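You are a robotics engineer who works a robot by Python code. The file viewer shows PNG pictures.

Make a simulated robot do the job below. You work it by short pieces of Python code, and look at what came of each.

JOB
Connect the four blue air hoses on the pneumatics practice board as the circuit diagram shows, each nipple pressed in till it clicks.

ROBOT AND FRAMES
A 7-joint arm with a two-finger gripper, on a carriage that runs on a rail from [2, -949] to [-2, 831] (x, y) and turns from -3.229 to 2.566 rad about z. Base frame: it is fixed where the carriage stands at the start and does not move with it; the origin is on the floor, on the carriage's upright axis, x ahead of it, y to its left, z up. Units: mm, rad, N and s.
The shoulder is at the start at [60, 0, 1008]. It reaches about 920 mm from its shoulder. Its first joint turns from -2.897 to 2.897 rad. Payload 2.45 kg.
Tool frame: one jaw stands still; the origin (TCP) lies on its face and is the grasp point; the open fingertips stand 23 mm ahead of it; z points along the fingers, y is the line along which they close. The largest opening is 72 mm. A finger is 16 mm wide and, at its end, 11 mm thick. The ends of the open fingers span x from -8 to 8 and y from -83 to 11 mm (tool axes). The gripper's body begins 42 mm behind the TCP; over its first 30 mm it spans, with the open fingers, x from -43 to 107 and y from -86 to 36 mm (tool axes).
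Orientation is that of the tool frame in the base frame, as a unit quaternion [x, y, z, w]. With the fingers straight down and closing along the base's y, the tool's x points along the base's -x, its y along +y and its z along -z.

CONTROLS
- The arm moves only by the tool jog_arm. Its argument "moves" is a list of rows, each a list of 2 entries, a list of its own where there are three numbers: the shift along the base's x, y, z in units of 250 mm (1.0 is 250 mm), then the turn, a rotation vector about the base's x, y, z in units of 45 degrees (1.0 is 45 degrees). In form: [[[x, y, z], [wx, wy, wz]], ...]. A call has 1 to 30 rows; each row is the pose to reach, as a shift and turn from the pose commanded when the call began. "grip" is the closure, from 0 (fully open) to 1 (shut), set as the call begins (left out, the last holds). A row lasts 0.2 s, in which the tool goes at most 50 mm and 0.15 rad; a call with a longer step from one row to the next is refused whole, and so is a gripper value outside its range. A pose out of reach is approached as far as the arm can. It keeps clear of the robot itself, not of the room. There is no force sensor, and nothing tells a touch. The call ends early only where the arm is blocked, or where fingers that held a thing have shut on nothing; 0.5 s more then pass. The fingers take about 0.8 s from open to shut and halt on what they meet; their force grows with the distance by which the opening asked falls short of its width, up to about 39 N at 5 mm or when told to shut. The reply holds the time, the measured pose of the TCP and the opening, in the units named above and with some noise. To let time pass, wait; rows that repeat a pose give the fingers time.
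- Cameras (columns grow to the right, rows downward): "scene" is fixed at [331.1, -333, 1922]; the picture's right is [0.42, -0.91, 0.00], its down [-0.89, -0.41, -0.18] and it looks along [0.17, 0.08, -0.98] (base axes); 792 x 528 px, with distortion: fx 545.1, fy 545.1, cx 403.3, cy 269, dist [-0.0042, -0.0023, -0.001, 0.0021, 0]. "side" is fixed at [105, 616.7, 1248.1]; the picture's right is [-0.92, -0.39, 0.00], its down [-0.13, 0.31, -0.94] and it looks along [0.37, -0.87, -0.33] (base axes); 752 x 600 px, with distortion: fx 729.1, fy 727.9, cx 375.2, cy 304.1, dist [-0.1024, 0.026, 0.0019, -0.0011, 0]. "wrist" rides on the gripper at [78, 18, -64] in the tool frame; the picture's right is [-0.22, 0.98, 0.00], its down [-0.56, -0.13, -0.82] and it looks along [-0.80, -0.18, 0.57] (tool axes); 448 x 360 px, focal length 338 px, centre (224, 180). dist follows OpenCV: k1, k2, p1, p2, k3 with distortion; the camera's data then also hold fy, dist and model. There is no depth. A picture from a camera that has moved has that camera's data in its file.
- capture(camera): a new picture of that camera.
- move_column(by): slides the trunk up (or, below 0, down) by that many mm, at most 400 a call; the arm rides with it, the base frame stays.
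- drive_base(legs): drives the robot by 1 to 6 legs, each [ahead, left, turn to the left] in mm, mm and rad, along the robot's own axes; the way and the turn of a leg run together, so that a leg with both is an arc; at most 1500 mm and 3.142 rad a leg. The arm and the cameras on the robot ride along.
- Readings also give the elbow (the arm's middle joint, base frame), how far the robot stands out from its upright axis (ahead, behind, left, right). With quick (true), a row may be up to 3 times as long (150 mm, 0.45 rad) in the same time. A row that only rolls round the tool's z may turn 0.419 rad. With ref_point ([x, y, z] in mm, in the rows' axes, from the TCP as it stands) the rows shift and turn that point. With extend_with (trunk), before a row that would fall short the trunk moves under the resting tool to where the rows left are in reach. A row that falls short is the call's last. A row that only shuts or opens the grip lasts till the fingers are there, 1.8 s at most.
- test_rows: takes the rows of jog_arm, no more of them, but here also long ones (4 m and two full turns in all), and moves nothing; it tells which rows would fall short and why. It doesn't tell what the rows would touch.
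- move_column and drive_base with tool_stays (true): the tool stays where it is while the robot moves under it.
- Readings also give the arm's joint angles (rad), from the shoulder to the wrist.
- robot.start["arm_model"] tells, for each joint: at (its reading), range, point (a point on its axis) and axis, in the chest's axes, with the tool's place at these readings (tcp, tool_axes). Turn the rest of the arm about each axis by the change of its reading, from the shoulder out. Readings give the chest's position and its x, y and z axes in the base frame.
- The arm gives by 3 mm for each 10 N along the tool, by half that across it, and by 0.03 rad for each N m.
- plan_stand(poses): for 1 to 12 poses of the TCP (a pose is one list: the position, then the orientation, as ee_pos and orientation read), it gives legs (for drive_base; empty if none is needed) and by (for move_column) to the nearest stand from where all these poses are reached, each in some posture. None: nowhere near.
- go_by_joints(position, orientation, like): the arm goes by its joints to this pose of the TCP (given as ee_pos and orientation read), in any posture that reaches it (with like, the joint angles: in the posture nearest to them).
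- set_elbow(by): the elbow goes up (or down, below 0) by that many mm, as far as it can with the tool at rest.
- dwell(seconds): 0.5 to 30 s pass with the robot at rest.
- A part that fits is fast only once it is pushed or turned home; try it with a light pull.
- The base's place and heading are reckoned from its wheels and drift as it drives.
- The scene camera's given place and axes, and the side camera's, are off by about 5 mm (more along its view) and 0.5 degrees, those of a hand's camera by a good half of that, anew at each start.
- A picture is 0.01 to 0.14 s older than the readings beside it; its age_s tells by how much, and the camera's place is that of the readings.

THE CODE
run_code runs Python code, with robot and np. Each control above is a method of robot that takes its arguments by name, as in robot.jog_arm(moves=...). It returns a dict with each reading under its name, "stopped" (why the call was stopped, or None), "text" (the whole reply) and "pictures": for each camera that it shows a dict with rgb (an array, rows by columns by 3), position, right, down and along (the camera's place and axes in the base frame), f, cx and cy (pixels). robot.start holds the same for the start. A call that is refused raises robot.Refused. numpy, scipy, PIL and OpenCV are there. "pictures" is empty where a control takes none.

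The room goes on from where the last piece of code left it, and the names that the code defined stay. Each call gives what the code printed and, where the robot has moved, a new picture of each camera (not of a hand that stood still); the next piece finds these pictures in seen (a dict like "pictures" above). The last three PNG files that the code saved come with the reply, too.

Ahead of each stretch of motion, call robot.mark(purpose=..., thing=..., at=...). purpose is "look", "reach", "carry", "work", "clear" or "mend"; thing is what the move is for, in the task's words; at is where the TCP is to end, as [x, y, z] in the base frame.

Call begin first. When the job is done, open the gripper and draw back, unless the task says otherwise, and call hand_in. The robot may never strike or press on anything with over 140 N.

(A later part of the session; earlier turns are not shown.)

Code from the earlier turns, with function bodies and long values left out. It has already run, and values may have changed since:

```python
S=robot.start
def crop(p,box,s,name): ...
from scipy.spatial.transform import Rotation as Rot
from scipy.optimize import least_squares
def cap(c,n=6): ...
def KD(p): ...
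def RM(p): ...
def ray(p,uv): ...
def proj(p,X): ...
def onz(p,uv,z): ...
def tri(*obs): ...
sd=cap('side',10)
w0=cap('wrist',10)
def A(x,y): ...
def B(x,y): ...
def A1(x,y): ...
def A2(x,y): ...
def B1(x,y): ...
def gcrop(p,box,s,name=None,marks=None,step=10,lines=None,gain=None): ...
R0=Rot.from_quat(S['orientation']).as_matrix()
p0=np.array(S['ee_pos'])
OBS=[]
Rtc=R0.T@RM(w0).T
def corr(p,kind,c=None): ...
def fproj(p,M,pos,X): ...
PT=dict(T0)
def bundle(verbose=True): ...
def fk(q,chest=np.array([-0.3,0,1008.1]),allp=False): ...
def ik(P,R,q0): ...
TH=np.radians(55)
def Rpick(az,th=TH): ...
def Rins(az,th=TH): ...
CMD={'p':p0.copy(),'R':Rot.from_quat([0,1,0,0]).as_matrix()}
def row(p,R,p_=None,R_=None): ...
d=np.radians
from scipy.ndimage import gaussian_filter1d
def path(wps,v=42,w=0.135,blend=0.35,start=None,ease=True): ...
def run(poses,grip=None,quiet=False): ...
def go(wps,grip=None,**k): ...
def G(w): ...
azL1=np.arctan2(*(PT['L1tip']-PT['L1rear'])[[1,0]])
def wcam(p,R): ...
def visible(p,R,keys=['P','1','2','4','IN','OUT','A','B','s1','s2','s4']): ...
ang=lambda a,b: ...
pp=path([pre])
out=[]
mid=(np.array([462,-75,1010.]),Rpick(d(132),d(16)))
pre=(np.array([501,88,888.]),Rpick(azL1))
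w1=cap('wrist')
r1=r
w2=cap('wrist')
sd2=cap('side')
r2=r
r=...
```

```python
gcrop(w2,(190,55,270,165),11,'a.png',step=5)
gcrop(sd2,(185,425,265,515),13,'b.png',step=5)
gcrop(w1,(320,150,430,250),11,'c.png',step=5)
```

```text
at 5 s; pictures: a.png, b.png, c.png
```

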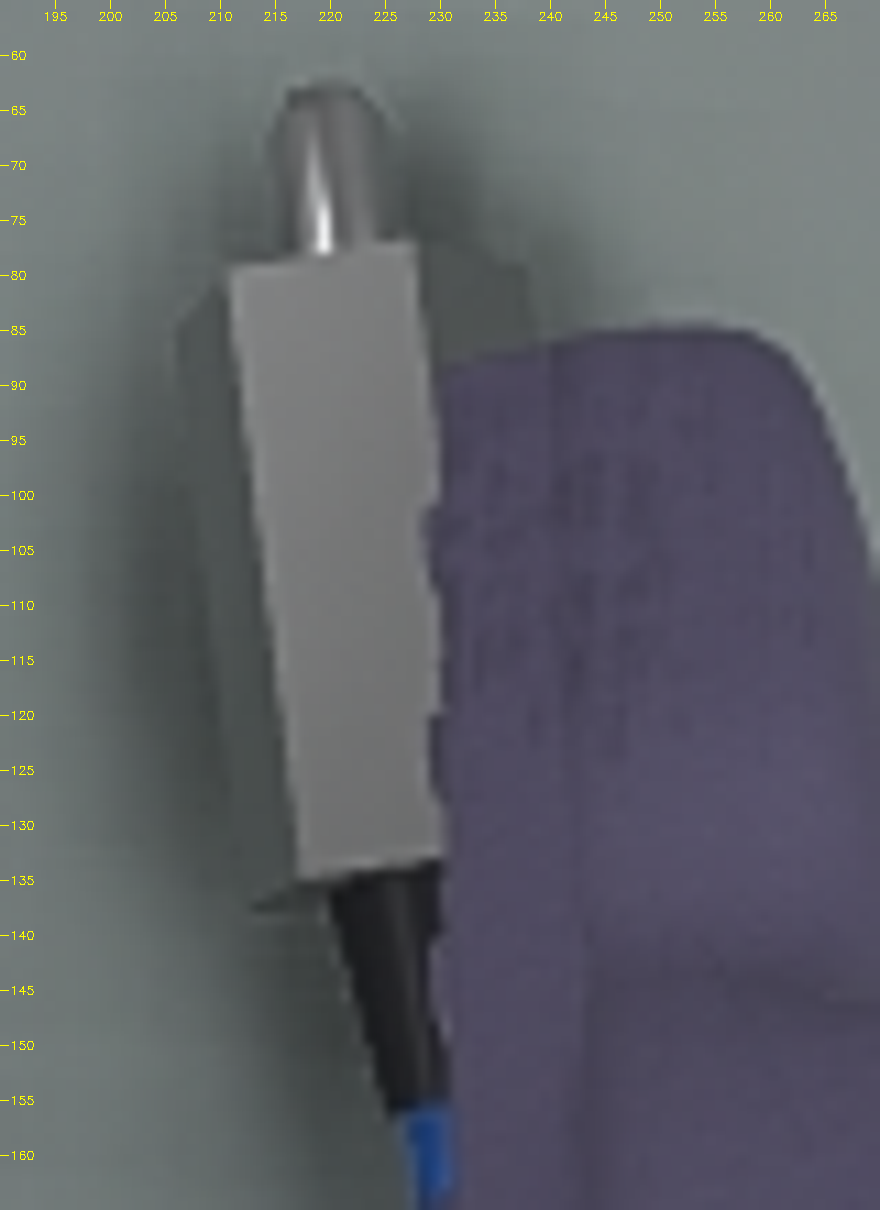

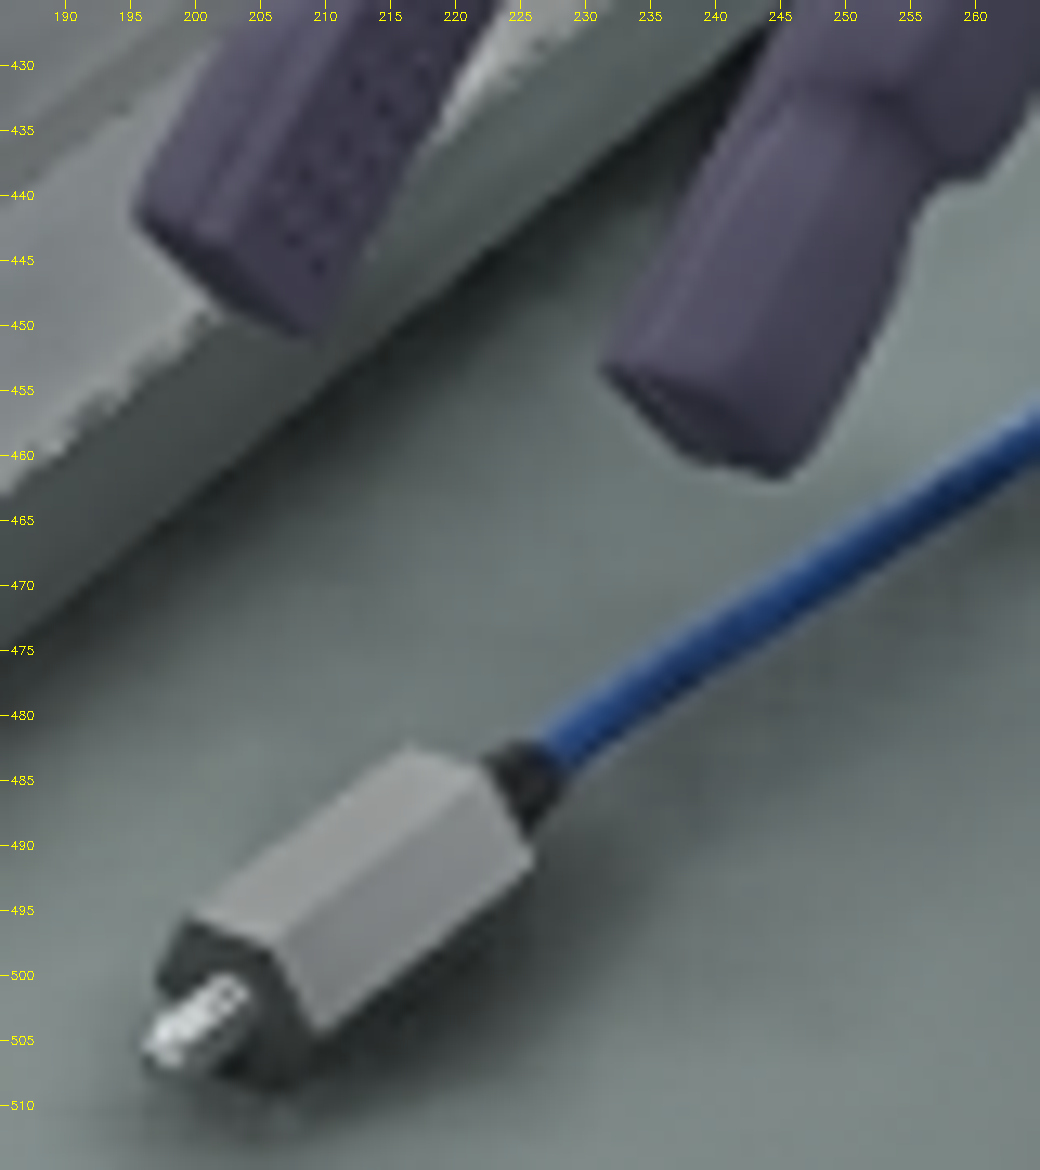

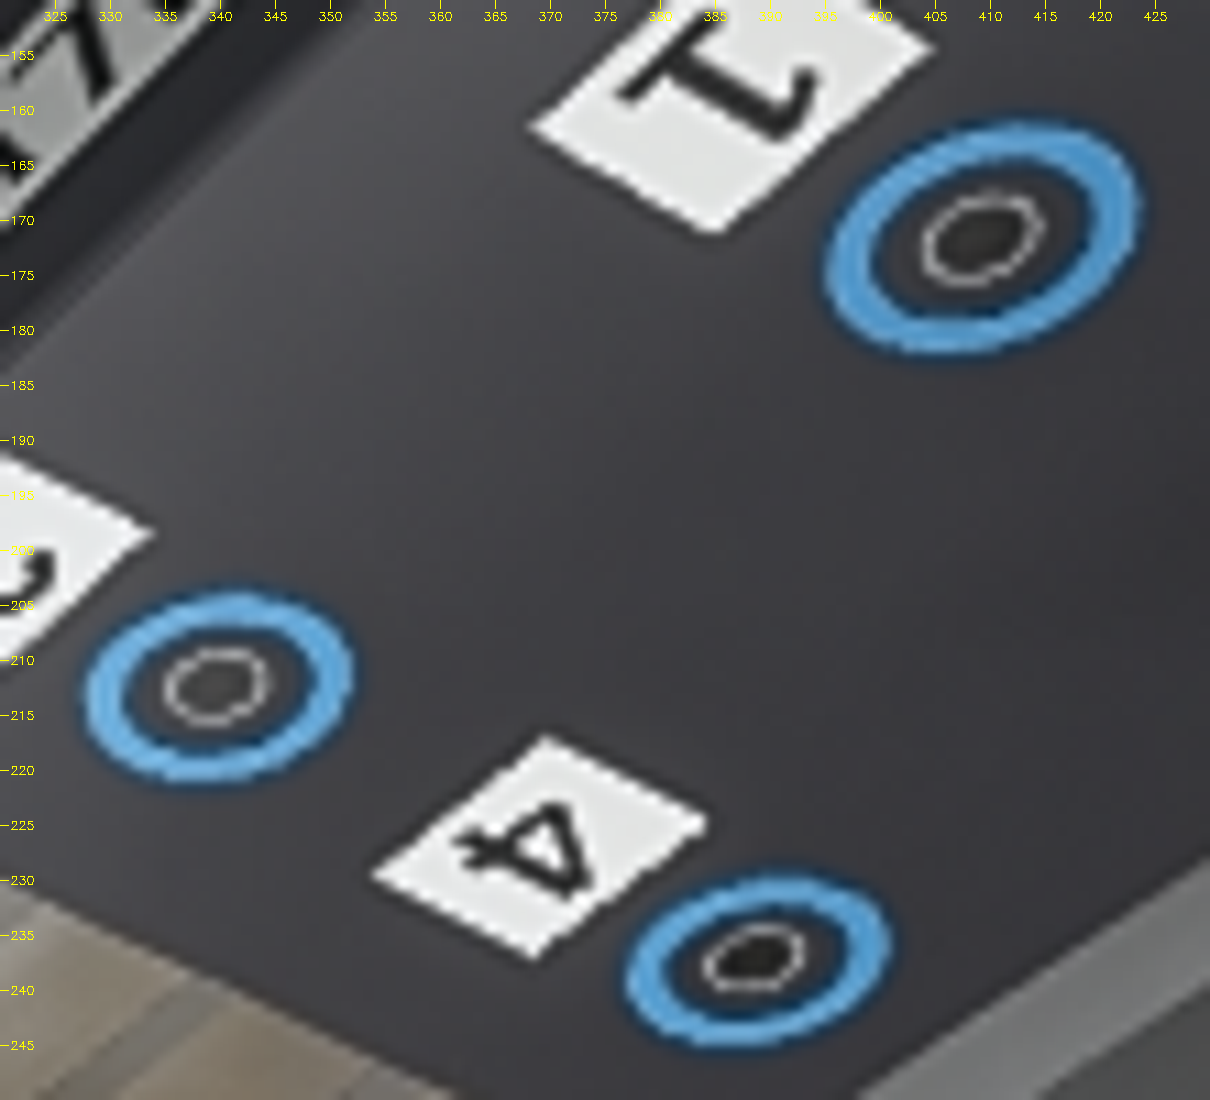

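```python
ptc=np.array([78.0,17.6,-63.9])
al=d(12.7); el=np.arcsin(0.5728)
Rtc=np.array([[-np.sin(al),np.cos(al),0],[-np.sin(el)*np.cos(al),-np.sin(el)*np.sin(al),-np.cos(el)],[-np.cos(el)*np.cos(al),-np.cos(el)*np.sin(al),np.sin(el)]]).T
def tool(w):
    R=RM(w).T@Rtc.T; return w['position']-R@ptc,R
for w,r,c in [(w0,S,(p0,R0)),(w1,r1,mid),(w2,r2,pre)]:
    p,R=tool(w); print(p-r['ee_pos'],p-c[0],1000*Rot.from_matrix(R@Rot.from_quat(r['orientation']).as_matrix().T).as_rotvec(),1000*Rot.from_matrix(R@c[1].T).as_rotvec(), fk(r['joint angles'],np.array(r['chest position']))[0]-p)
def add(kind,p,name,uv,sg=0.35,z=None):
    OBS.append((kind,p,name,tuple(uv),sg))
    if name not in PT: PT[name]=onz(corr(p,kind),uv,835 if z is None else z)
c=lambda x,y:(320+x/11,150+y/11)
add('wrist',w1,'1',c(982,239));add('wrist',w1,'2',c(217,686));add('wrist',w1,'4',c(755,959))
add('wrist',w1,'R3rear',(94/3,642/3),.8)
c=lambda x,y:(190+x/11,55+y/11); e=lambda x,y:(185+x/13,425+y/13)
for n,a,b in [('h_ftl',c(229,268),e(272,948)),('h_ftr',c(417,241),e(187,913)),('h_rtl',c(300,880),e(482,770)),('h_fl',c(175,330),e(318,1035)),('h_rl',c(250,910),e(535,862))]:
    add('wrist',w2,n,a,.4);add('side',sd,n,b,.4)
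add('wrist',w2,'c1',(1034/3,262/3),.7);add('wrist',w2,'s2',(1135/3,314/3),1.);add('wrist',w2,'L1rear',c(440,1105),1.);add('wrist',w2,'L1tip',c(325,90),1.)
p,R=tool(w2)
KNOWN=[('side',sd,tool(w0)[0]+tool(w0)[1]@[0,3,23],(606.5,151.7),1.0),
 ('side',sd,p+R@[-8,0,23],e(316,338),1.0),('side',sd,p+R@[8,-34.2,23],e(598,370),1.0),
 ('wrist',w2,p+R@[8,0,23],c(440,366),2.5),('wrist',w2,p+R@[8,-34.2,23],(385/3,320/3),2.5),('wrist',w2,p+R@[-8,-34.2,23],(438/3,408/3),2.5)]
p,R=tool(w0)
KNOWN+=[('wrist',w0,p+R@[8,-72,23],(91/3,371/3),2.5),('wrist',w0,p+R@[-8,-72,23],(170/3,448/3),2.5)]
FRAME_SG=np.array([.5,.5,.5,1,1,1])
so=bundle()
print(so.x[18:36].reshape(3,6))
for k,p,X,uv,sg in KNOWN: print(k,proj(corr(p,k),X)[0]-uv)
```

```text
[-0.15 -1.    0.8 ] [-0.15 -1.    0.8 ] [ 0.61 -0.15  4.08] [ 0.61 -0.15  4.08] [ 0.44 -0.11 -0.37]
[-0.13  0.28 -0.59] [ 1.67  1.08 -1.89] [ 0.57 -3.29  1.92] [1.78 2.57 1.47] [-1.18 -1.04  0.65]
[1.17 0.63 0.32] [-0.33  1.13 -0.88] [-0.8  -0.87 -0.91] [ 2.76  2.24 -1.79] [-0.48 -2.51  0.15]
scene [ 1.21 -0.73 -8.65 -8.75  1.31 -6.03] [3.2  3.3  2.04 2.98 2.78 1.97]
side [ 0.85  0.78 -2.81  0.83 -2.35 -1.82] [1.81 1.52 1.74 1.54 2.01 1.84]
wrist [-2.1   0.1  -1.26  0.06  0.11  1.65] [0.65 0.57 0.83 1.95 1.99 1.79]
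1 [629.75 -94.7  876.8 ] [0.71 0.68 0.87]
2 [ 615.75 -157.02  876.81] [0.71 0.74 0.87]
4 [ 673.84 -156.92  876.8 ] [0.82 0.78 0.87]
A [ 613.34 -324.66  880.22] [0.96 0.87 0.94]
B [ 613.53 -460.97  880.22] [1.18 1.18 0.94]
IN [ 718.24 -271.14  872.59] [1.07 0.92 1.03]
L1rear [491.14  95.61 828.07] [0.62 0.6  0.89]
L1tip [495.39 140.18 828.66] [0.64 0.66 1.02]
L2rear [469.98  -2.4  828.35] [1.07 1.31 0.95]
L2tip [462.42  41.19 828.56] [1.14 1.42 1.44]
L3rear [397.41  52.83 828.26] [0.99 1.25 0.94]
L3tip [400.97  97.73 828.92] [1.07 1.39 1.43]
L4rear [ 380.98 -109.97  828.51] [1.08 1.53 0.96]
L4tip [370.56 -66.02 828.89] [1.05 1.56 1.44]
OUT [ 718.46 -343.26  872.59] [1.17 0.97 1.03]
P [662.36  38.67 876.5 ] [0.85 0.84 0.97]
R1rear [ 463.76 -341.62  828.29] [1.11 1.07 0.94]
R2rear [ 431.98 -434.    828.1 ] [1.18 1.16 0.95]
R3rear [ 366.16 -383.13  827.94] [0.92 1.03 0.89]
R4rear [ 471.84 -538.23  828.17] [1.4  1.36 0.96]
c1 [547.7  112.86 834.57] [0.64 0.54 1.02]
c2 [ 549.8  -547.67  834.6 ] [1.47 1.22 1.04]
c3 [756.67 112.62 834.56] [1.54 1.31 1.05]
dia_bl [765.19  -5.76 864.67] [2.71 2.43 2.17]
dia_br [ 765.26 -428.2   864.67] [2.79 2.96 2.18]
dia_tr [ 843.82 -426.37 1156.26] [2.98 2.55 2.78]
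h_fl [486.72 132.33 827.  ] [0.48 0.49 0.76]
h_ftl [490.68 132.16 833.56] [0.48 0.49 0.76]
h_ftr [498.86 131.12 833.76] [0.48 0.48 0.77]
h_rl [484.64 106.29 826.91] [0.47 0.45 0.8 ]
h_rtl [488.47 105.93 834.12] [0.47 0.45 0.79]
knob [ 718.21 -306.97  880.24] [1.29 1.24 1.34]
red [677.05 -90.41 906.38] [2.46 2.56 2.45]
s1 [745.28 102.5  837.5 ] [1.16 1.01 0.97]
s2 [558.88 101.88 837.54] [0.67 0.55 0.93]
s3 [ 747.61 -536.11  837.52] [1.65 1.31 0.99]
s4 [ 560.59 -536.09  837.51] [1.3  1.16 0.96]
tab1 [314.39 171.89 813.86] [1.63 2.32 2.51]
tab2 [ 319.07 -608.25  819.64] [1.78 2.2  2.91]
rms 0.4062713954357844
[[ 0.24 -0.17  0.13 -0.37 -0.31  0.29]
 [-0.06  0.21 -0.3   0.32  0.17 -0.18]
 [-0.28 -0.03  0.13  0.05  0.14  0.02]]
side [ 0.81 -0.44]
side [1.04 0.47]
side [-0.25 -0.67]
wrist [-4.82 -0.43]
wrist [-0.27 -1.58]
wrist [ 0.75 -0.05]
wrist [ 1.71 -1.52]
wrist [2.16 0.52]
at 5 s; pictures: none, as the robot has not moved
```

```python
ZT=820.0; HR=8.08; HL=26.2; TL=8.5
def grasp_pose(front,az,gap=0.5,clear=1.0,th=TH,ahead=29.7):
    R=Rpick(az,th); a=np.array([np.cos(az),np.sin(az),0])
    p=np.array([front[0],front[1],0])-a*ahead+R[:,1]*(HR+gap); p[2]=ZT+clear+8*np.sin(th)+23*np.cos(th)
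    return p,R
def nip_lines(front,a,up):
    front=np.array(front,float); s=np.cross(a,up); L=[]
    ring=lambda c,r,n=6:np.array([c+r*(np.cos(t)*s+np.sin(t)*up) for t in np.linspace(0,2*np.pi,n+1)])
    f=ring(front,HR);b=ring(front-a*HL,HR); L+=[f,b]+[np.array([f[i],b[i]]) for i in range(4)]
    L+=[np.array([front,front+a*TL])]; return L
def show_nip(w,kind,front,az,box,s,name=None):
    a=np.array([np.cos(az),np.sin(az),0]); return gcrop(w,box,s,name,lines=[proj(corr(w,kind),l) for l in nip_lines([front[0],front[1],ZT+7],a,np.array([0,0,1.]))])
fL1=(494.77,131.64); azL1=d(85.2)
gp,gR=grasp_pose(fL1,azL1); print(gp)
robot.mark(purpose='reach',thing='left nipple of the first blue hose',at=gp.tolist())
r=go([(gp+[1.5,-2,22],gR),(gp+[0.7,0,4],gR,15)],v=25)
w3=cap('wrist'); sd3=cap('side'); print(tool(w3)[0]-gp)
show_nip(w3,'wrist',fL1,azL1,(100,30,300,200),6,'a.png'); show_nip(sd3,'side',fL1,azL1,(170,410,330,530),8,'b.png')
```

```text
[500.83 101.33 840.75]
t 6.3 ee [501.3, 100.7, 844.5] err [-0.23 -0.63 -0.25] rot mrad [1.05 3.21 0.94] w 34.2 q [0.656, 0.99, 0.726, 2.098, 0.773, 0.546, 0.469] stop None
[ 0.86 -0.71  3.37]
at 6 s; pictures: scene, wrist, side, a.png, b.png
```

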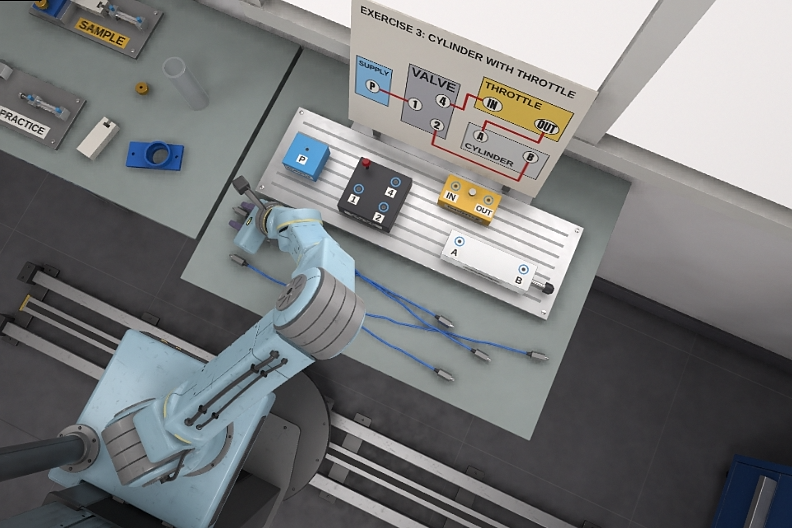

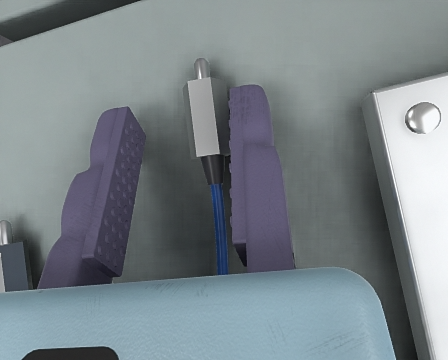

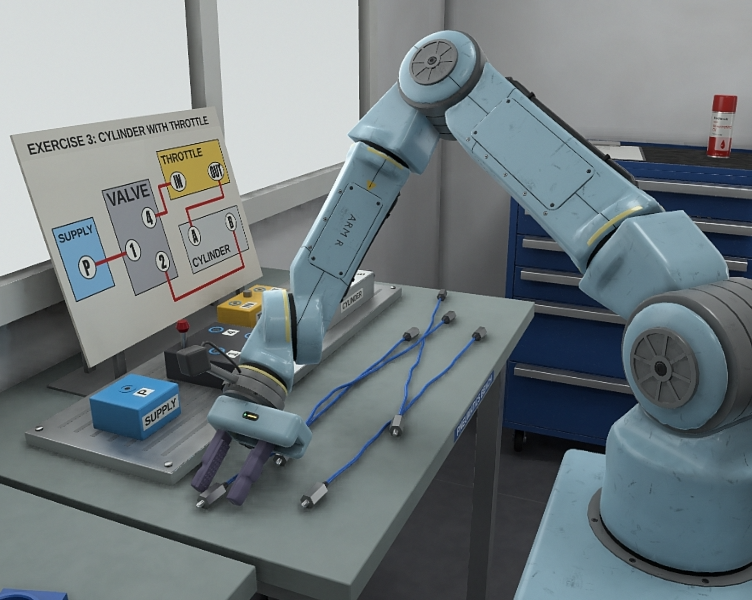

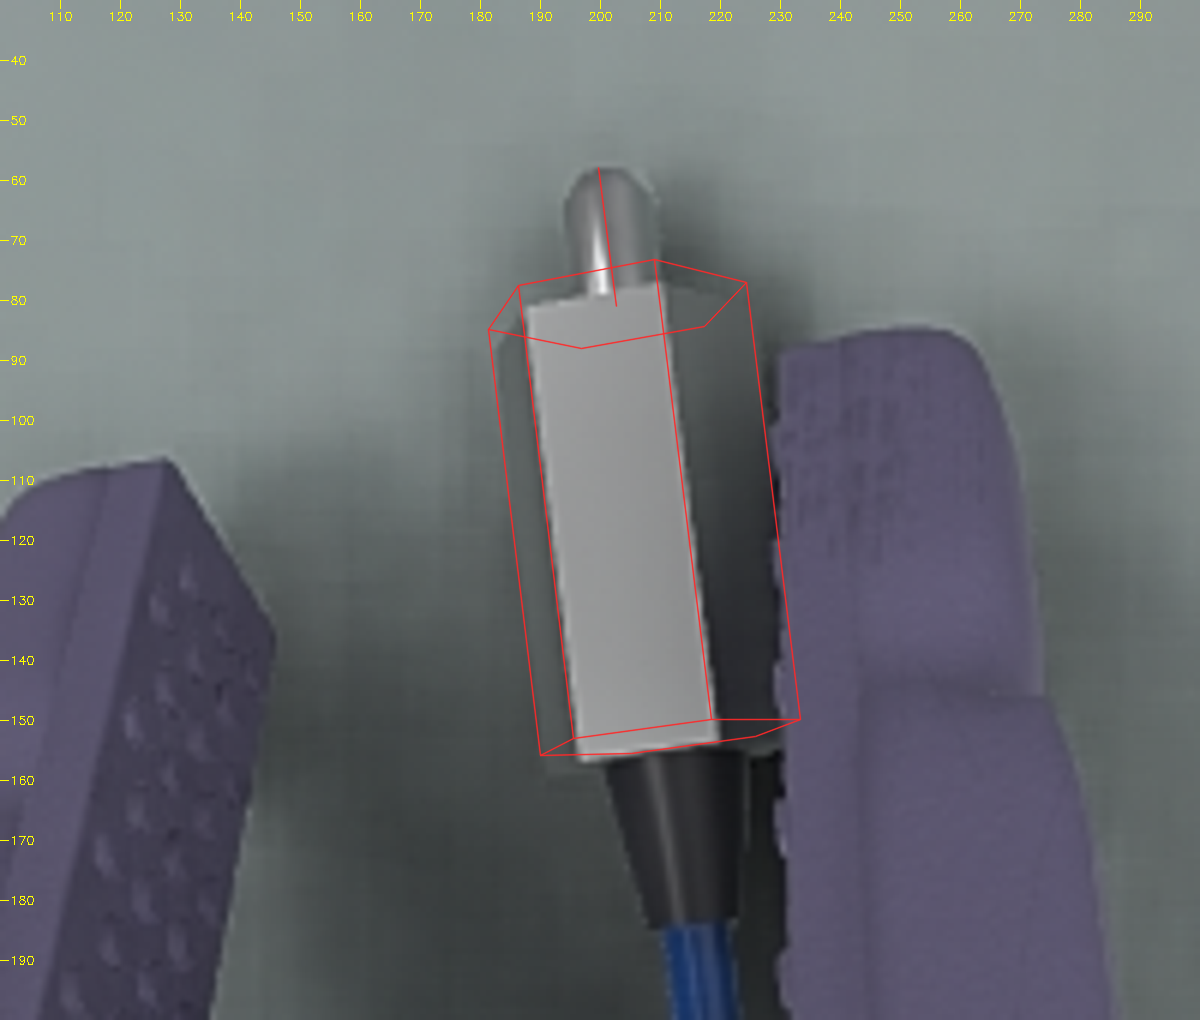

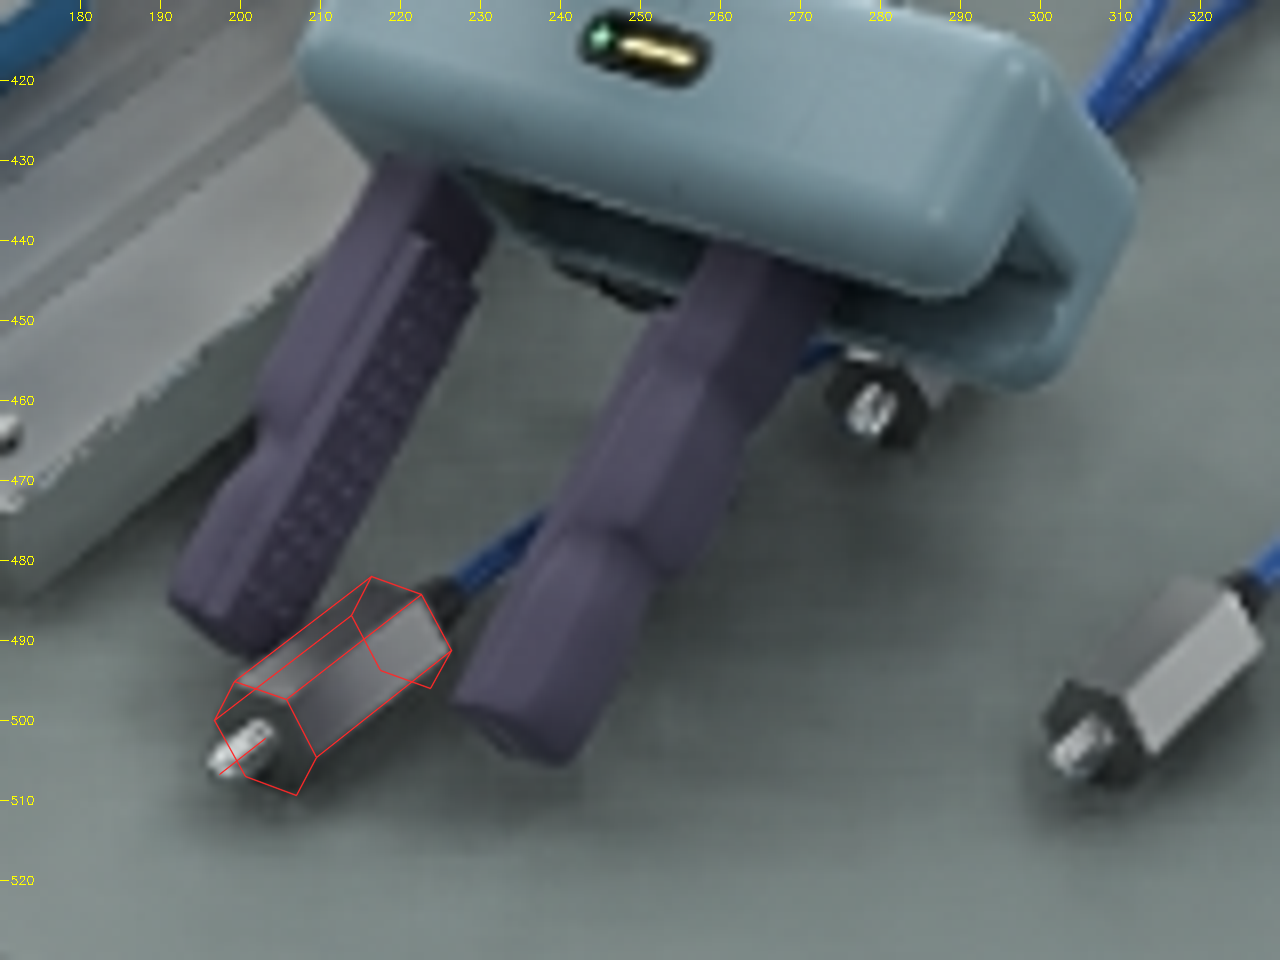

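```python
c=lambda x,y:(100+x/6,30+y/6)
for n,a in [('h_ftl',c(524,307)),('h_ftr',c(661,282)),('h_rtl',c(579,762))]: add('wrist',w3,n,a,.4)
add('wrist',w3,'c1',(372,93),1.)
gp2=gp+[0.3,-0.5,0]
r=go([(gp2,gR)])
r=run([(gp2,gR)],grip=1.0)
w4=cap('wrist'); sd4=cap('side'); print(tool(w4)[0]-gp2)
show_nip(w4,'wrist',fL1,azL1,(100,30,300,200),6,'a.png'); gcrop(sd4,(170,410,330,530),8,'b.png')
```

```text
t 6.8 ee [501.9, 100.3, 841.1] err [ 0.77 -0.53  0.35] rot mrad [2.98 3.73 2.82] w 34.2 q [0.656, 0.997, 0.724, 2.094, 0.773, 0.545, 0.466] stop None
t 7.6 ee [501.6, 100.3, 841.2] err [ 0.47 -0.53  0.45] rot mrad [4.18 2.42 2.19] w 14.4 q [0.658, 0.998, 0.724, 2.096, 0.773, 0.545, 0.466] stop None
[-0.24  0.09  1.25]
at 8 s; pictures: scene, wrist, side, a.png, b.png
```

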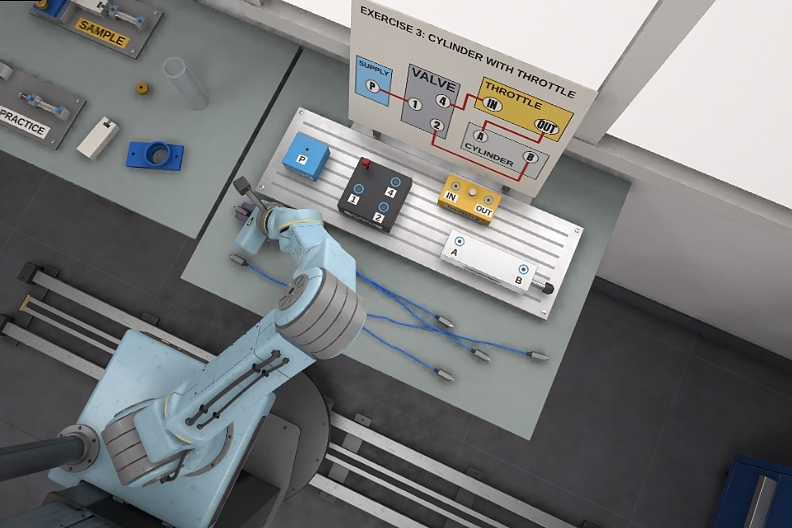

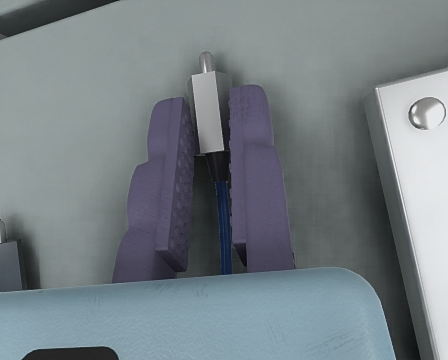

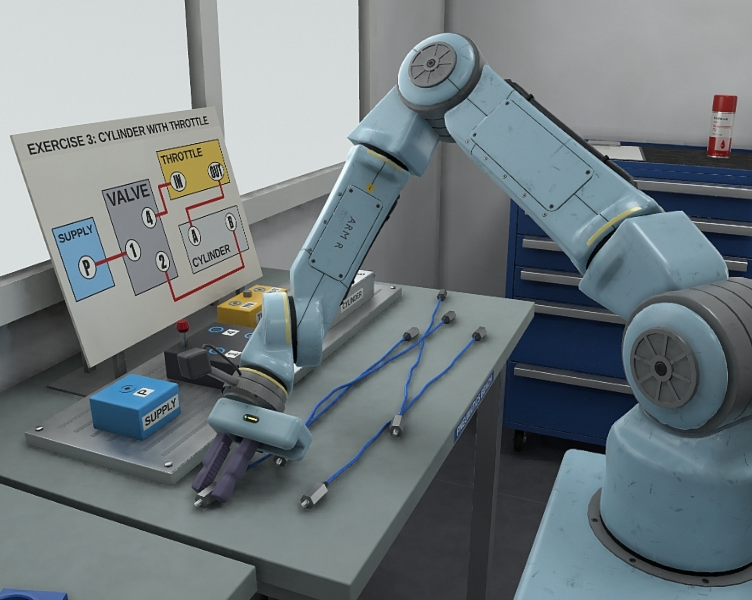

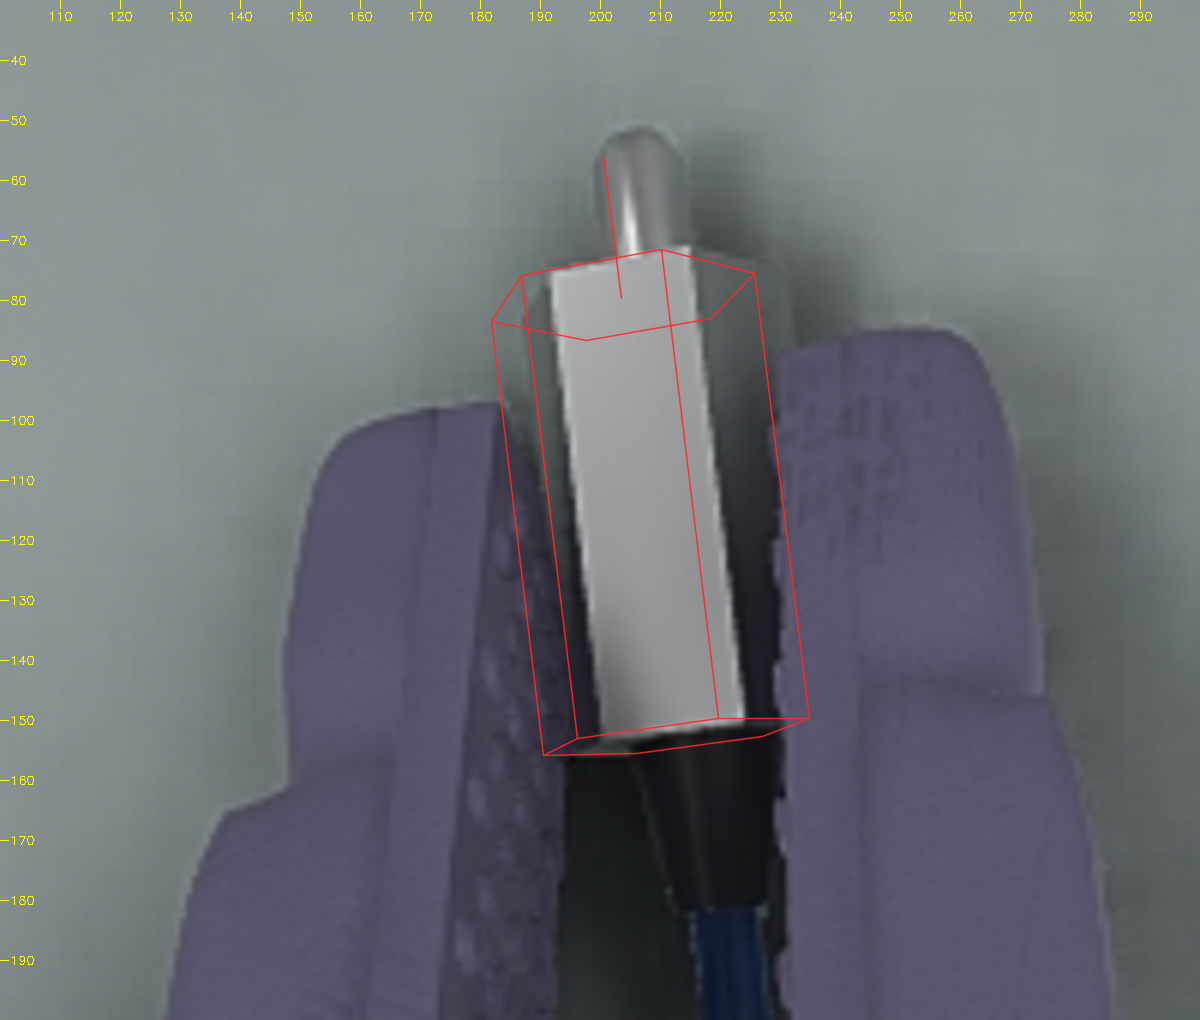

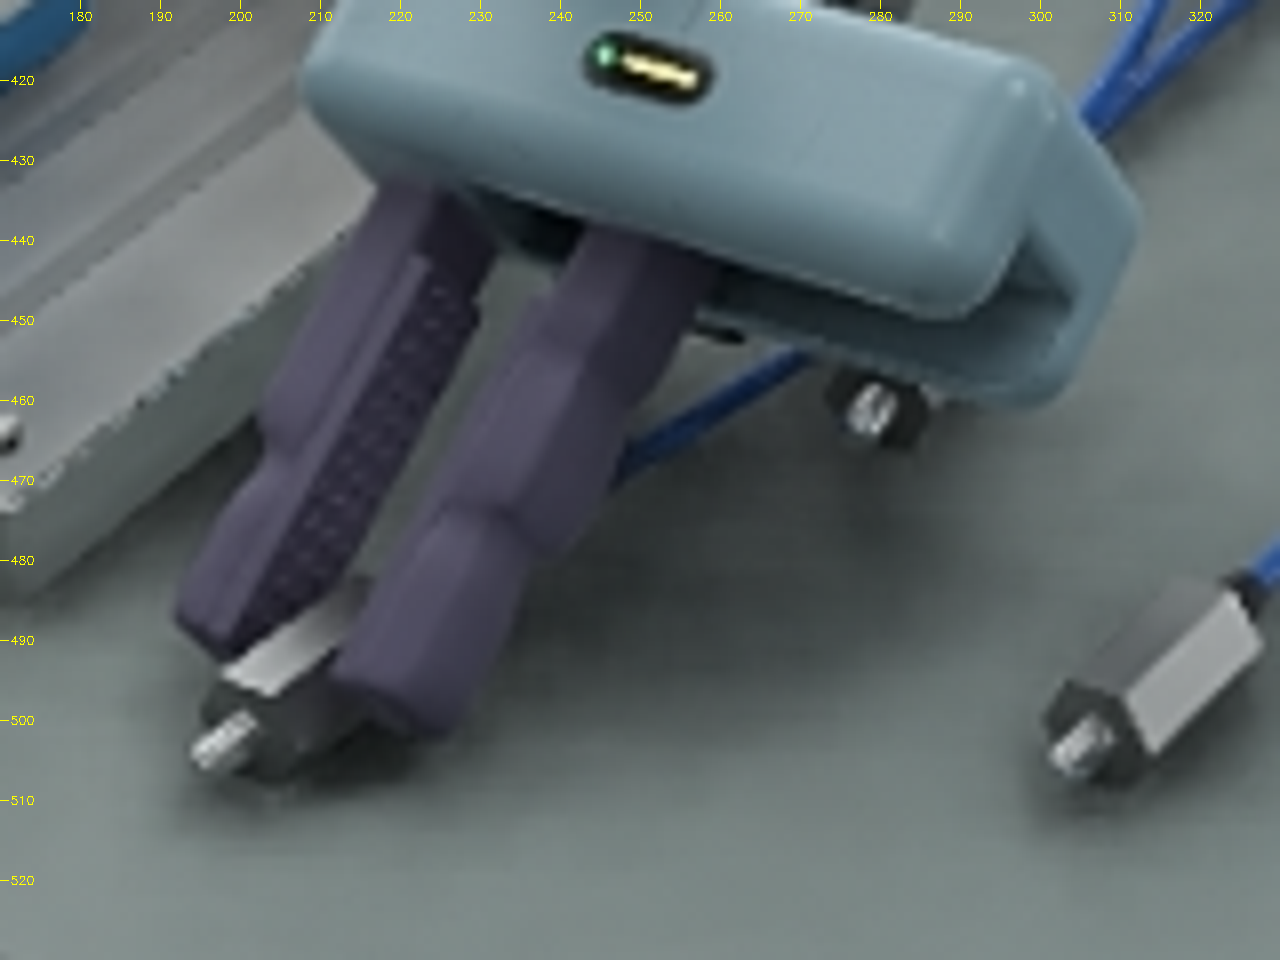

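```python
from scipy.ndimage import map_coordinates
def tcam():
    M=Rtc.T; return corr({'position':ptc,'right':M[0],'down':M[1],'along':M[2],'f':338.4,'cx':224.,'cy':180.},'wrist')
def samp(img,uv):
    return np.stack([map_coordinates(img[...,k],[uv[...,1]-.5,uv[...,0]-.5],order=1,mode='nearest') for k in range(3)],-1)
def purple(c): return (c[...,2]-c[...,1]>0.13*c[...,1]+3)&(c[...,0]>=c[...,1])
def nip_edges(F,Rn,campos):
    # Rn columns: side, axis, up ; returns sample points and tangent dirs on visible edges
    s,a,u=Rn.T; P=[];T=[]
    vis=[(np.cos(t)*s+np.sin(t)*u)@(campos-F)-7>8 for t in d(30)+d(60)*np.arange(6)]
    V=[HR*(np.cos(t)*s+np.sin(t)*u) for t in d(60)*np.arange(7)]
    for i in range(6):
        if vis[i] or vis[i-1]:
            for f in np.linspace(.06,.94,14): P.append(F+V[i]-a*HL*f);T.append(a)
        if vis[i]:
            for b in (0,HL):
                for f in np.linspace(.12,.88,8): P.append(F-a*b+V[i]+(V[i+1]-V[i])*f);T.append((V[i+1]-V[i])/HR)
    return np.array(P),np.array(T)
def find_edges(img,uv,n,rng,thr=3.,mask=purple):
    t=np.arange(-rng-1,rng+1.01,.25); c=samp(img,uv[:,None,:]+t[None,:,None]*n[:,None,:])
    g=np.linalg.norm(gaussian_filter1d(c,2.,axis=1,order=1),axis=2)*4/1.73
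    gg=g.copy();gg[:,:4]=0;gg[:,-4:]=0; i=(gg*np.exp(-(t/(1.5*rng))**2)).argmax(1); i=np.clip(i,1,len(t)-2); k=np.arange(len(uv))
    a,b,c_=g[k,i-1],g[k,i],g[k,i+1]; off=t[i]+.25*np.clip(.5*(a-c_)/(a-2*b+c_-1e-9),-1,1)
    ok=(b>thr)&(b>=a)&(b>=c_)
    if mask is not None: ok&=~mask(samp(img,uv+(off+2)[:,None]*n))&~mask(samp(img,uv+(off-2)[:,None]*n))
    ok&=(uv[:,0]>2)&(uv[:,1]>2)&(uv[:,0]<img.shape[1]-2)&(uv[:,1]<img.shape[0]-2)
    return uv+off[:,None]*n,ok,b
def fit_nip(views,F0,Rn0,sg,rngs=(6,4,2.5,1.5)):
    """views: list of (cam,rgb); sg: prior sigmas in nipple axes (side,axis,up, pitch,roll,yaw [deg])"""
    x=np.zeros(6); sg=np.array(sg,float); F0=np.array(F0,float)
    pose=lambda x:(F0+Rn0@x[:3],Rn0@Rot.from_rotvec(d(x[3:])).as_matrix())
    for rg in rngs:
        F,Rn=pose(x); data=[]
        for cam,rgb in views:
            P,T=nip_edges(F,Rn,cam['position']); uv=proj(cam,P); t=proj(cam,P+T*.1)-uv; t/=np.linalg.norm(t,axis=1)[:,None]; n=t[:,::-1]*[1,-1]
            e,ok,b=find_edges(rgb.astype(float),uv,n,rg); data.append((cam,((P-F)@Rn)[ok],e[ok],n[ok],np.clip(b[ok]/12,.3,1)))
        def res(x):
            F,Rn=pose(x); return np.concatenate([((proj(c,F+L@Rn.T)-e)*n).sum(1)*w/.4 for c,L,e,n,w in data]+[x/sg/2]*4)
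        s=least_squares(res,x,loss='cauchy',f_scale=max(1,rg/1.5)); x=s.x
    print('nip fit',x,'n',[len(q[1]) for q in data],'med',np.median(np.abs(s.fun[:-24]))*.4)
    return pose(x)
def draw_nip(cam,rgb,F,Rn,box,s,name=None,marks=None,extra=[]):
    return gcrop(rgb,box,s,name,lines=[proj(cam,l) for l in nip_lines(F,Rn[:,1],Rn[:,2])+extra],marks=marks)
def RN(th=TH): 
    a=np.array([np.cos(th),0,np.sin(th)]);u=np.array([np.sin(th),0,-np.cos(th)]); return np.array([np.cross(a,u),a,u]).T
Ft0=RN()[:,1]*29.7-RN()[:,2]*14.2+[0,-7,0]
Ft,Rnt=fit_nip([(tcam(),w4['rgb'])],Ft0,RN(),[2,3,3,1,3,2]); print(Ft,Rnt[:,1])
Ft3,_=fit_nip([(tcam(),w3['rgb'])],Ft0-RN()[:,2]*3+[0,-1.5,0],RN(),[2,3,3,1,3,2])
draw_nip(tcam(),w4['rgb'],Ft,Rnt,(160,40,260,190),7,'a.png')
def Rvert(az,at):
    R=Rins(az); a=R@at; v=np.cross(a,[0,0,-1.]); return Rot.from_rotvec(v/np.linalg.norm(v)*np.arcsin(np.linalg.norm(v))).as_matrix()@R
def at_front(X,R,Ft): return (np.array(X,float)-R@Ft,R)
def slerp(Ra,Rb,f): return Rot.from_rotvec(f*Rot.from_matrix(Rb@Ra.T).as_rotvec()).as_matrix()@Ra
HAND={'ftip':[[x,y,23] for x in(-8,8) for y in(11,-30)],'body':[[x,y,z] for x in(-24,24) for y in(36,-25,-86) for z in(-42,-78)],'box':[[-43,y,z] for y in(-20,20) for z in(-48,-90)],'cam':[[x,y,z] for x,z in((72,-74),(88,-52),(107,-66),(92,-88)) for y in(3,36)]}
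def lows(poses,Ft=None):
    for p,R in poses:
        o={k:(lambda X:X[X[:,2].argmin()].round().astype(int).tolist())(p+np.array(v)@R.T) for k,v in HAND.items()}
        print((p+R@Ft).round() if Ft is not None else p.round(),o)
Ri=Rvert(0,Rnt[:,1]); F=CMD['p']+CMD['R']@Ft
wps=[at_front(F+[12,-6,35],CMD['R'],Ft)+(25,),at_front([560,20,930],slerp(CMD['R'],Ri,.35),Ft),at_front([630,-140,925],slerp(CMD['R'],Ri,.92),Ft),at_front(PT['4']+[-22,0,26],Ri,Ft)+(20,)]
pp=path(wps); print(len(pp)); lows(pp,Ft); print(visible(*pp[-1]),proj(wcam(*pp[-1]),PT['4']))
```

```text
nip fit [ 0.68 -0.38  0.8  -0.65 -2.52 -0.29] n [55] med 0.10694918961739747
[ 5.84 -6.32 31.7 ] [0.56 0.01 0.83]
nip fit [-0.57 -0.95  0.34 -0.68  0.    0.01] n [71] med 0.08933138832751708
19
[502. 128. 841.] {'ftip': [518, 112, 835], 'body': [538, 47, 859], 'box': [481, 36, 847], 'cam': [507, 79, 956]}
[510. 121. 862.] {'ftip': [485, 108, 855], 'body': [425, 50, 879], 'box': [490, 29, 869], 'cam': [514, 74, 977]}
[518. 105. 875.] {'ftip': [495, 90, 868], 'body': [437, 29, 893], 'box': [504, 13, 887], 'cam': [518, 93, 992]}
[527.  87. 887.] {'ftip': [505, 69, 879], 'body': [451, 6, 905], 'box': [519, -5, 905], 'cam': [519, 84, 1004]}
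[536.  69. 899.] {'ftip': [516, 48, 891], 'body': [465, -17, 918], 'box': [533, -22, 924], 'cam': [519, 74, 1015]}
[545.  50. 911.] {'ftip': [528, 28, 904], 'body': [479, -39, 932], 'box': [547, -39, 943], 'cam': [519, 62, 1025]}
[554.  31. 923.] {'ftip': [539, 7, 916], 'body': [495, -61, 947], 'box': [561, -54, 962], 'cam': [520, 50, 1033]}
[563.  13. 929.] {'ftip': [550, -13, 923], 'body': [508, -82, 956], 'box': [573, -69, 975], 'cam': [518, 37, 1035]}
[569.  -5. 927.] {'ftip': [559, -32, 923], 'body': [521, -102, 959], 'box': [583, -81, 981], 'cam': [516, 24, 1028]}
[576. -23. 926.] {'ftip': [569, -50, 924], 'body': [533, -120, 961], 'box': [591, -94, 987], 'cam': [513, 9, 1020]}
[584. -40. 925.] {'ftip': [578, -69, 924], 'body': [545, -138, 965], 'box': [599, -105, 992], 'cam': [511, -7, 1012]}
[591. -58. 924.] {'ftip': [575, -77, 925], 'body': [518, -128, 967], 'box': [607, -116, 997], 'cam': [510, -24, 1003]}
[599. -75. 924.] {'ftip': [584, -96, 925], 'body': [528, -148, 967], 'box': [613, -126, 1002], 'cam': [510, -43, 994]}
[607. -93. 924.] {'ftip': [594, -114, 925], 'body': [539, -167, 968], 'box': [619, -136, 1007], 'cam': [511, -62, 984]}
[ 615. -110.  924.] {'ftip': [604, -132, 926], 'body': [550, -186, 969], 'box': [625, -146, 1011], 'cam': [513, -83, 975]}
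[ 623. -127.  924.] {'ftip': [614, -150, 928], 'body': [561, -204, 971], 'box': [629, -155, 1014], 'cam': [516, -104, 966]}
[ 633. -142.  921.] {'ftip': [625, -165, 926], 'body': [573, -220, 970], 'box': [635, -163, 1013], 'cam': [522, -124, 954]}
[ 645. -152.  909.] {'ftip': [638, -176, 915], 'body': [588, -231, 959], 'box': [643, -168, 1002], 'cam': [531, -140, 935]}
[ 652. -157.  903.] {'ftip': [645, -140, 909], 'body': [595, -114, 953], 'box': [647, -130, 996], 'cam': [537, -114, 925]}
{'4': [208, 32], 'IN': [40, 95]} [[208.    31.76]]
at 8 s; pictures: a.png
```

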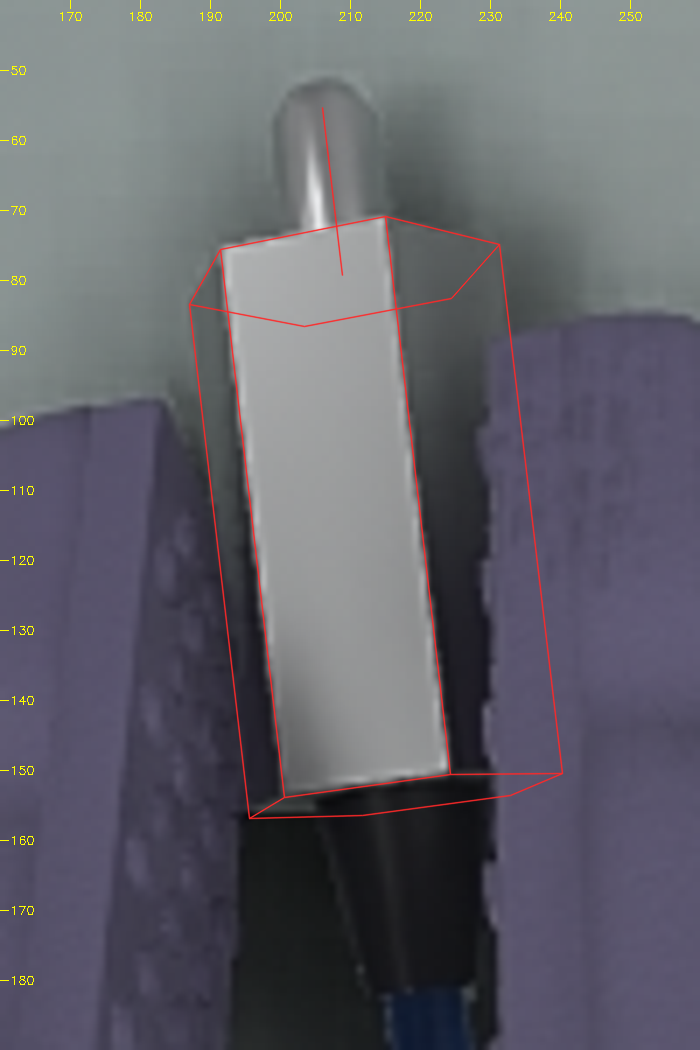

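```python
TL=10
robot.mark(purpose='carry',thing='first hose nipple to valve port 4',at=at_front(PT['4'],Ri,Ft)[0].tolist())
r=go(wps[:2])
w5=cap('wrist');sd5=cap('side');sc5=cap('scene')
print(fit_nip([(tcam(),w5['rgb'])],Ft,Rnt,[2,3,3,3,3,2])[0])
gcrop(sd5,(100,240,520,530),3.3,'a.png',step=20)
```

```text
t 9.8 ee [566.2, 1.9, 956.8] err [-0.34 -0.12  0.1 ] rot mrad [-0.66 -1.04  3.63] w 14.0 q [0.562, 0.644, 0.541, 1.812, 0.087, 0.915, 0.442] stop None
nip fit [ 0.    0.03 -0.19 -0.25 -0.23  0.04] n [66] med 0.1064826042829806
[ 5.7  -6.31 31.83]
at 10 s; pictures: scene, wrist, side, a.png
```

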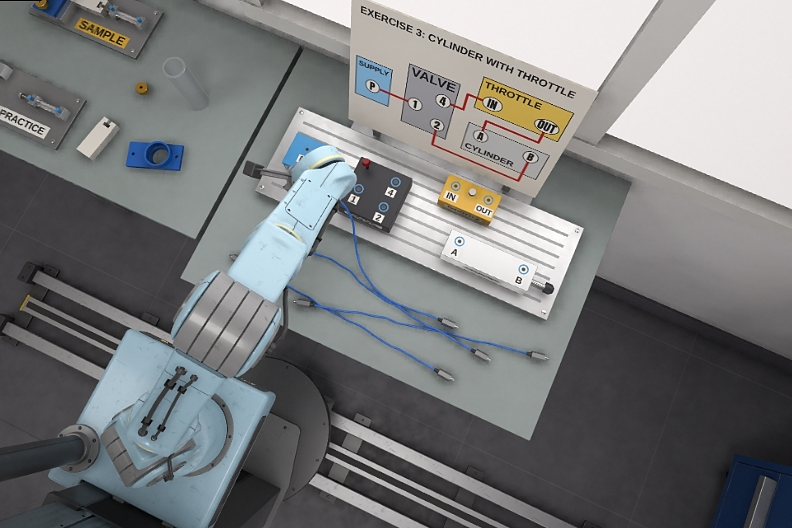

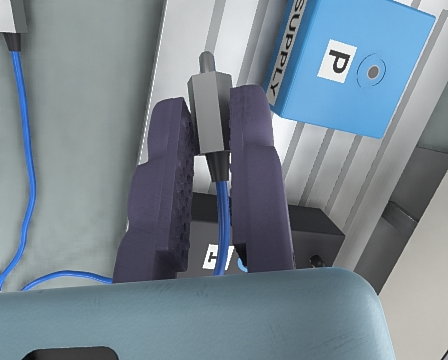

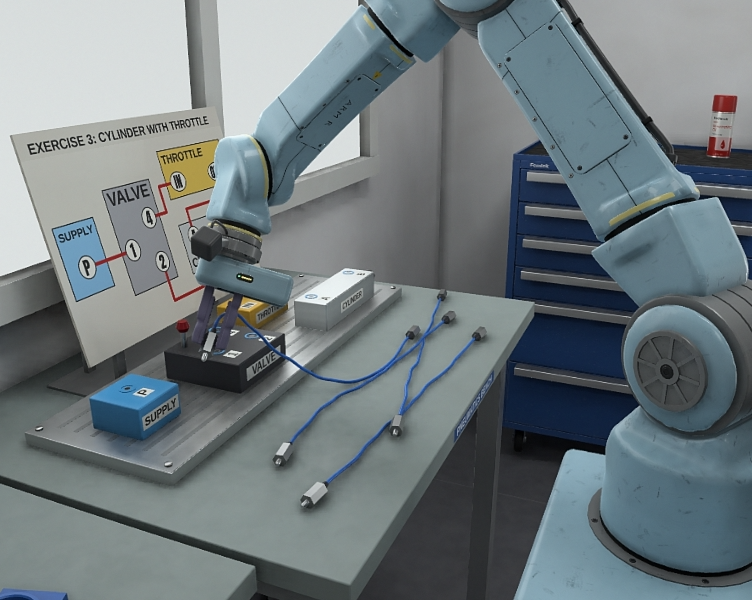

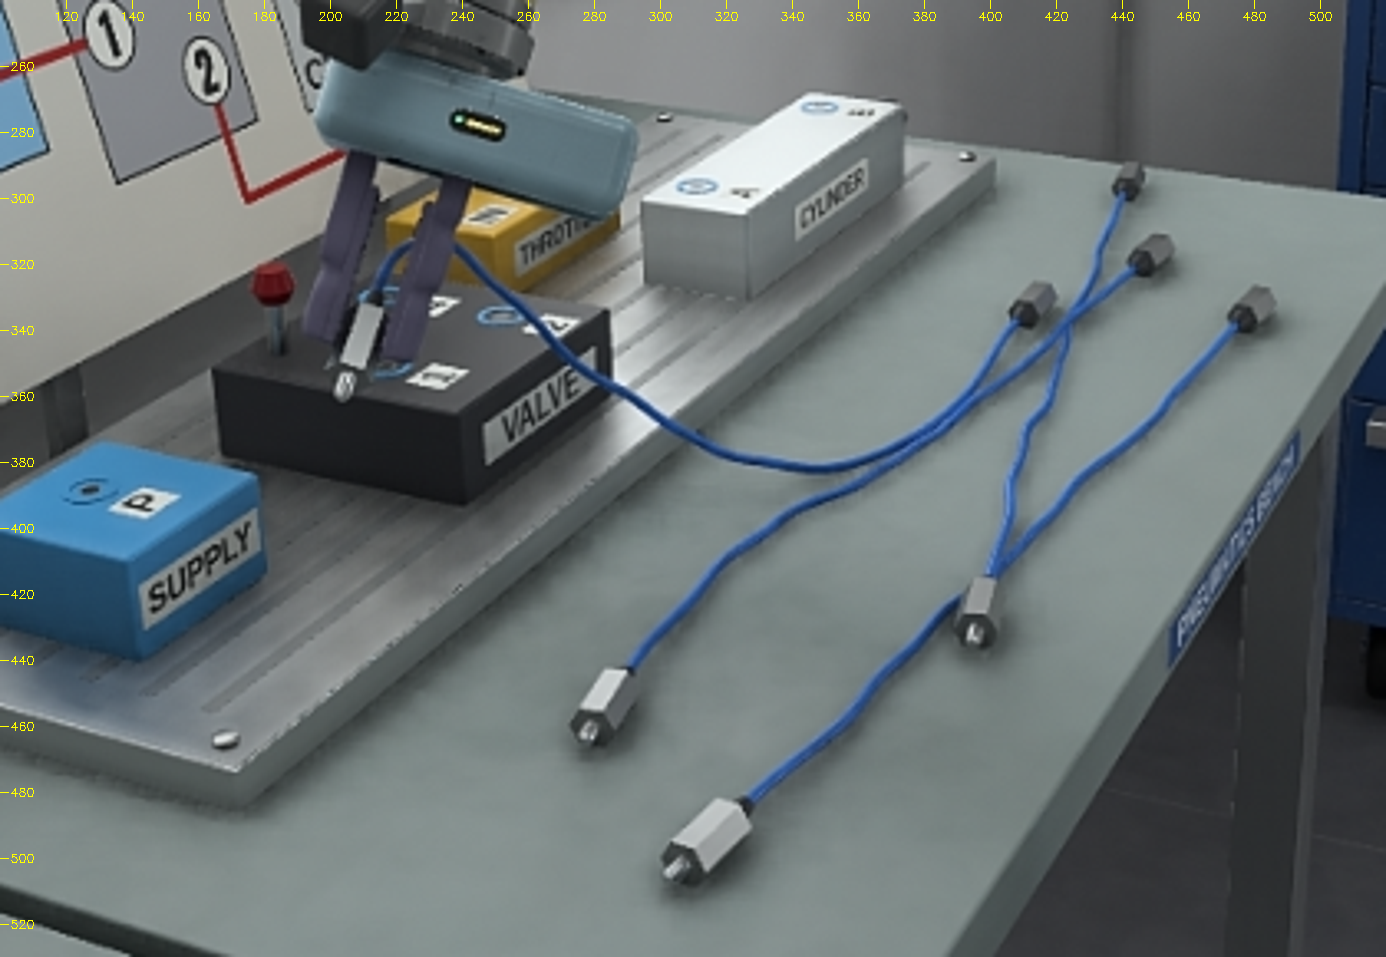

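```python
r=go(wps[2:]); r6=r
w6=cap('wrist');sd6=cap('side');sc6=cap('scene')
Ft,Rnt=fit_nip([(tcam(),w6['rgb'])],Ft,Rnt,[2,3,3,3,3,2]);print(Ft,Rnt[:,1])
gcrop(w6,(0,0,448,200),3.2,'a.png',step=20,marks=proj(corr(w6,'wrist'),[PT['4'],PT['IN']]))
p,R=CMD['p'],CMD['R']
draw_nip(corr(sd6,'side'),sd6['rgb'],p+R@Ft,R@Rnt,(170,240,320,370),8,'b.png',marks=proj(corr(sd6,'side'),[PT['4']]))
gcrop(w5,(340,45,405,100),12,'c.png',step=5,marks=proj(corr(w5,'wrist'),[PT['P']]))
```

```text
t 12.6 ee [638.8, -149.8, 931.2] err [ 0.03  0.64 -1.04] rot mrad [2.83 2.91 1.28] w 14.2 q [0.567, 0.66, 0.368, 1.845, -0.398, 0.12, -0.014] stop None
nip fit [ 0.1   0.31 -0.24  1.78  0.41 -1.19] n [55] med 0.105086117612462
[ 5.82 -6.21 32.09] [0.59 0.02 0.81]
at 13 s; pictures: scene, wrist, side, a.png, b.png, c.png
```

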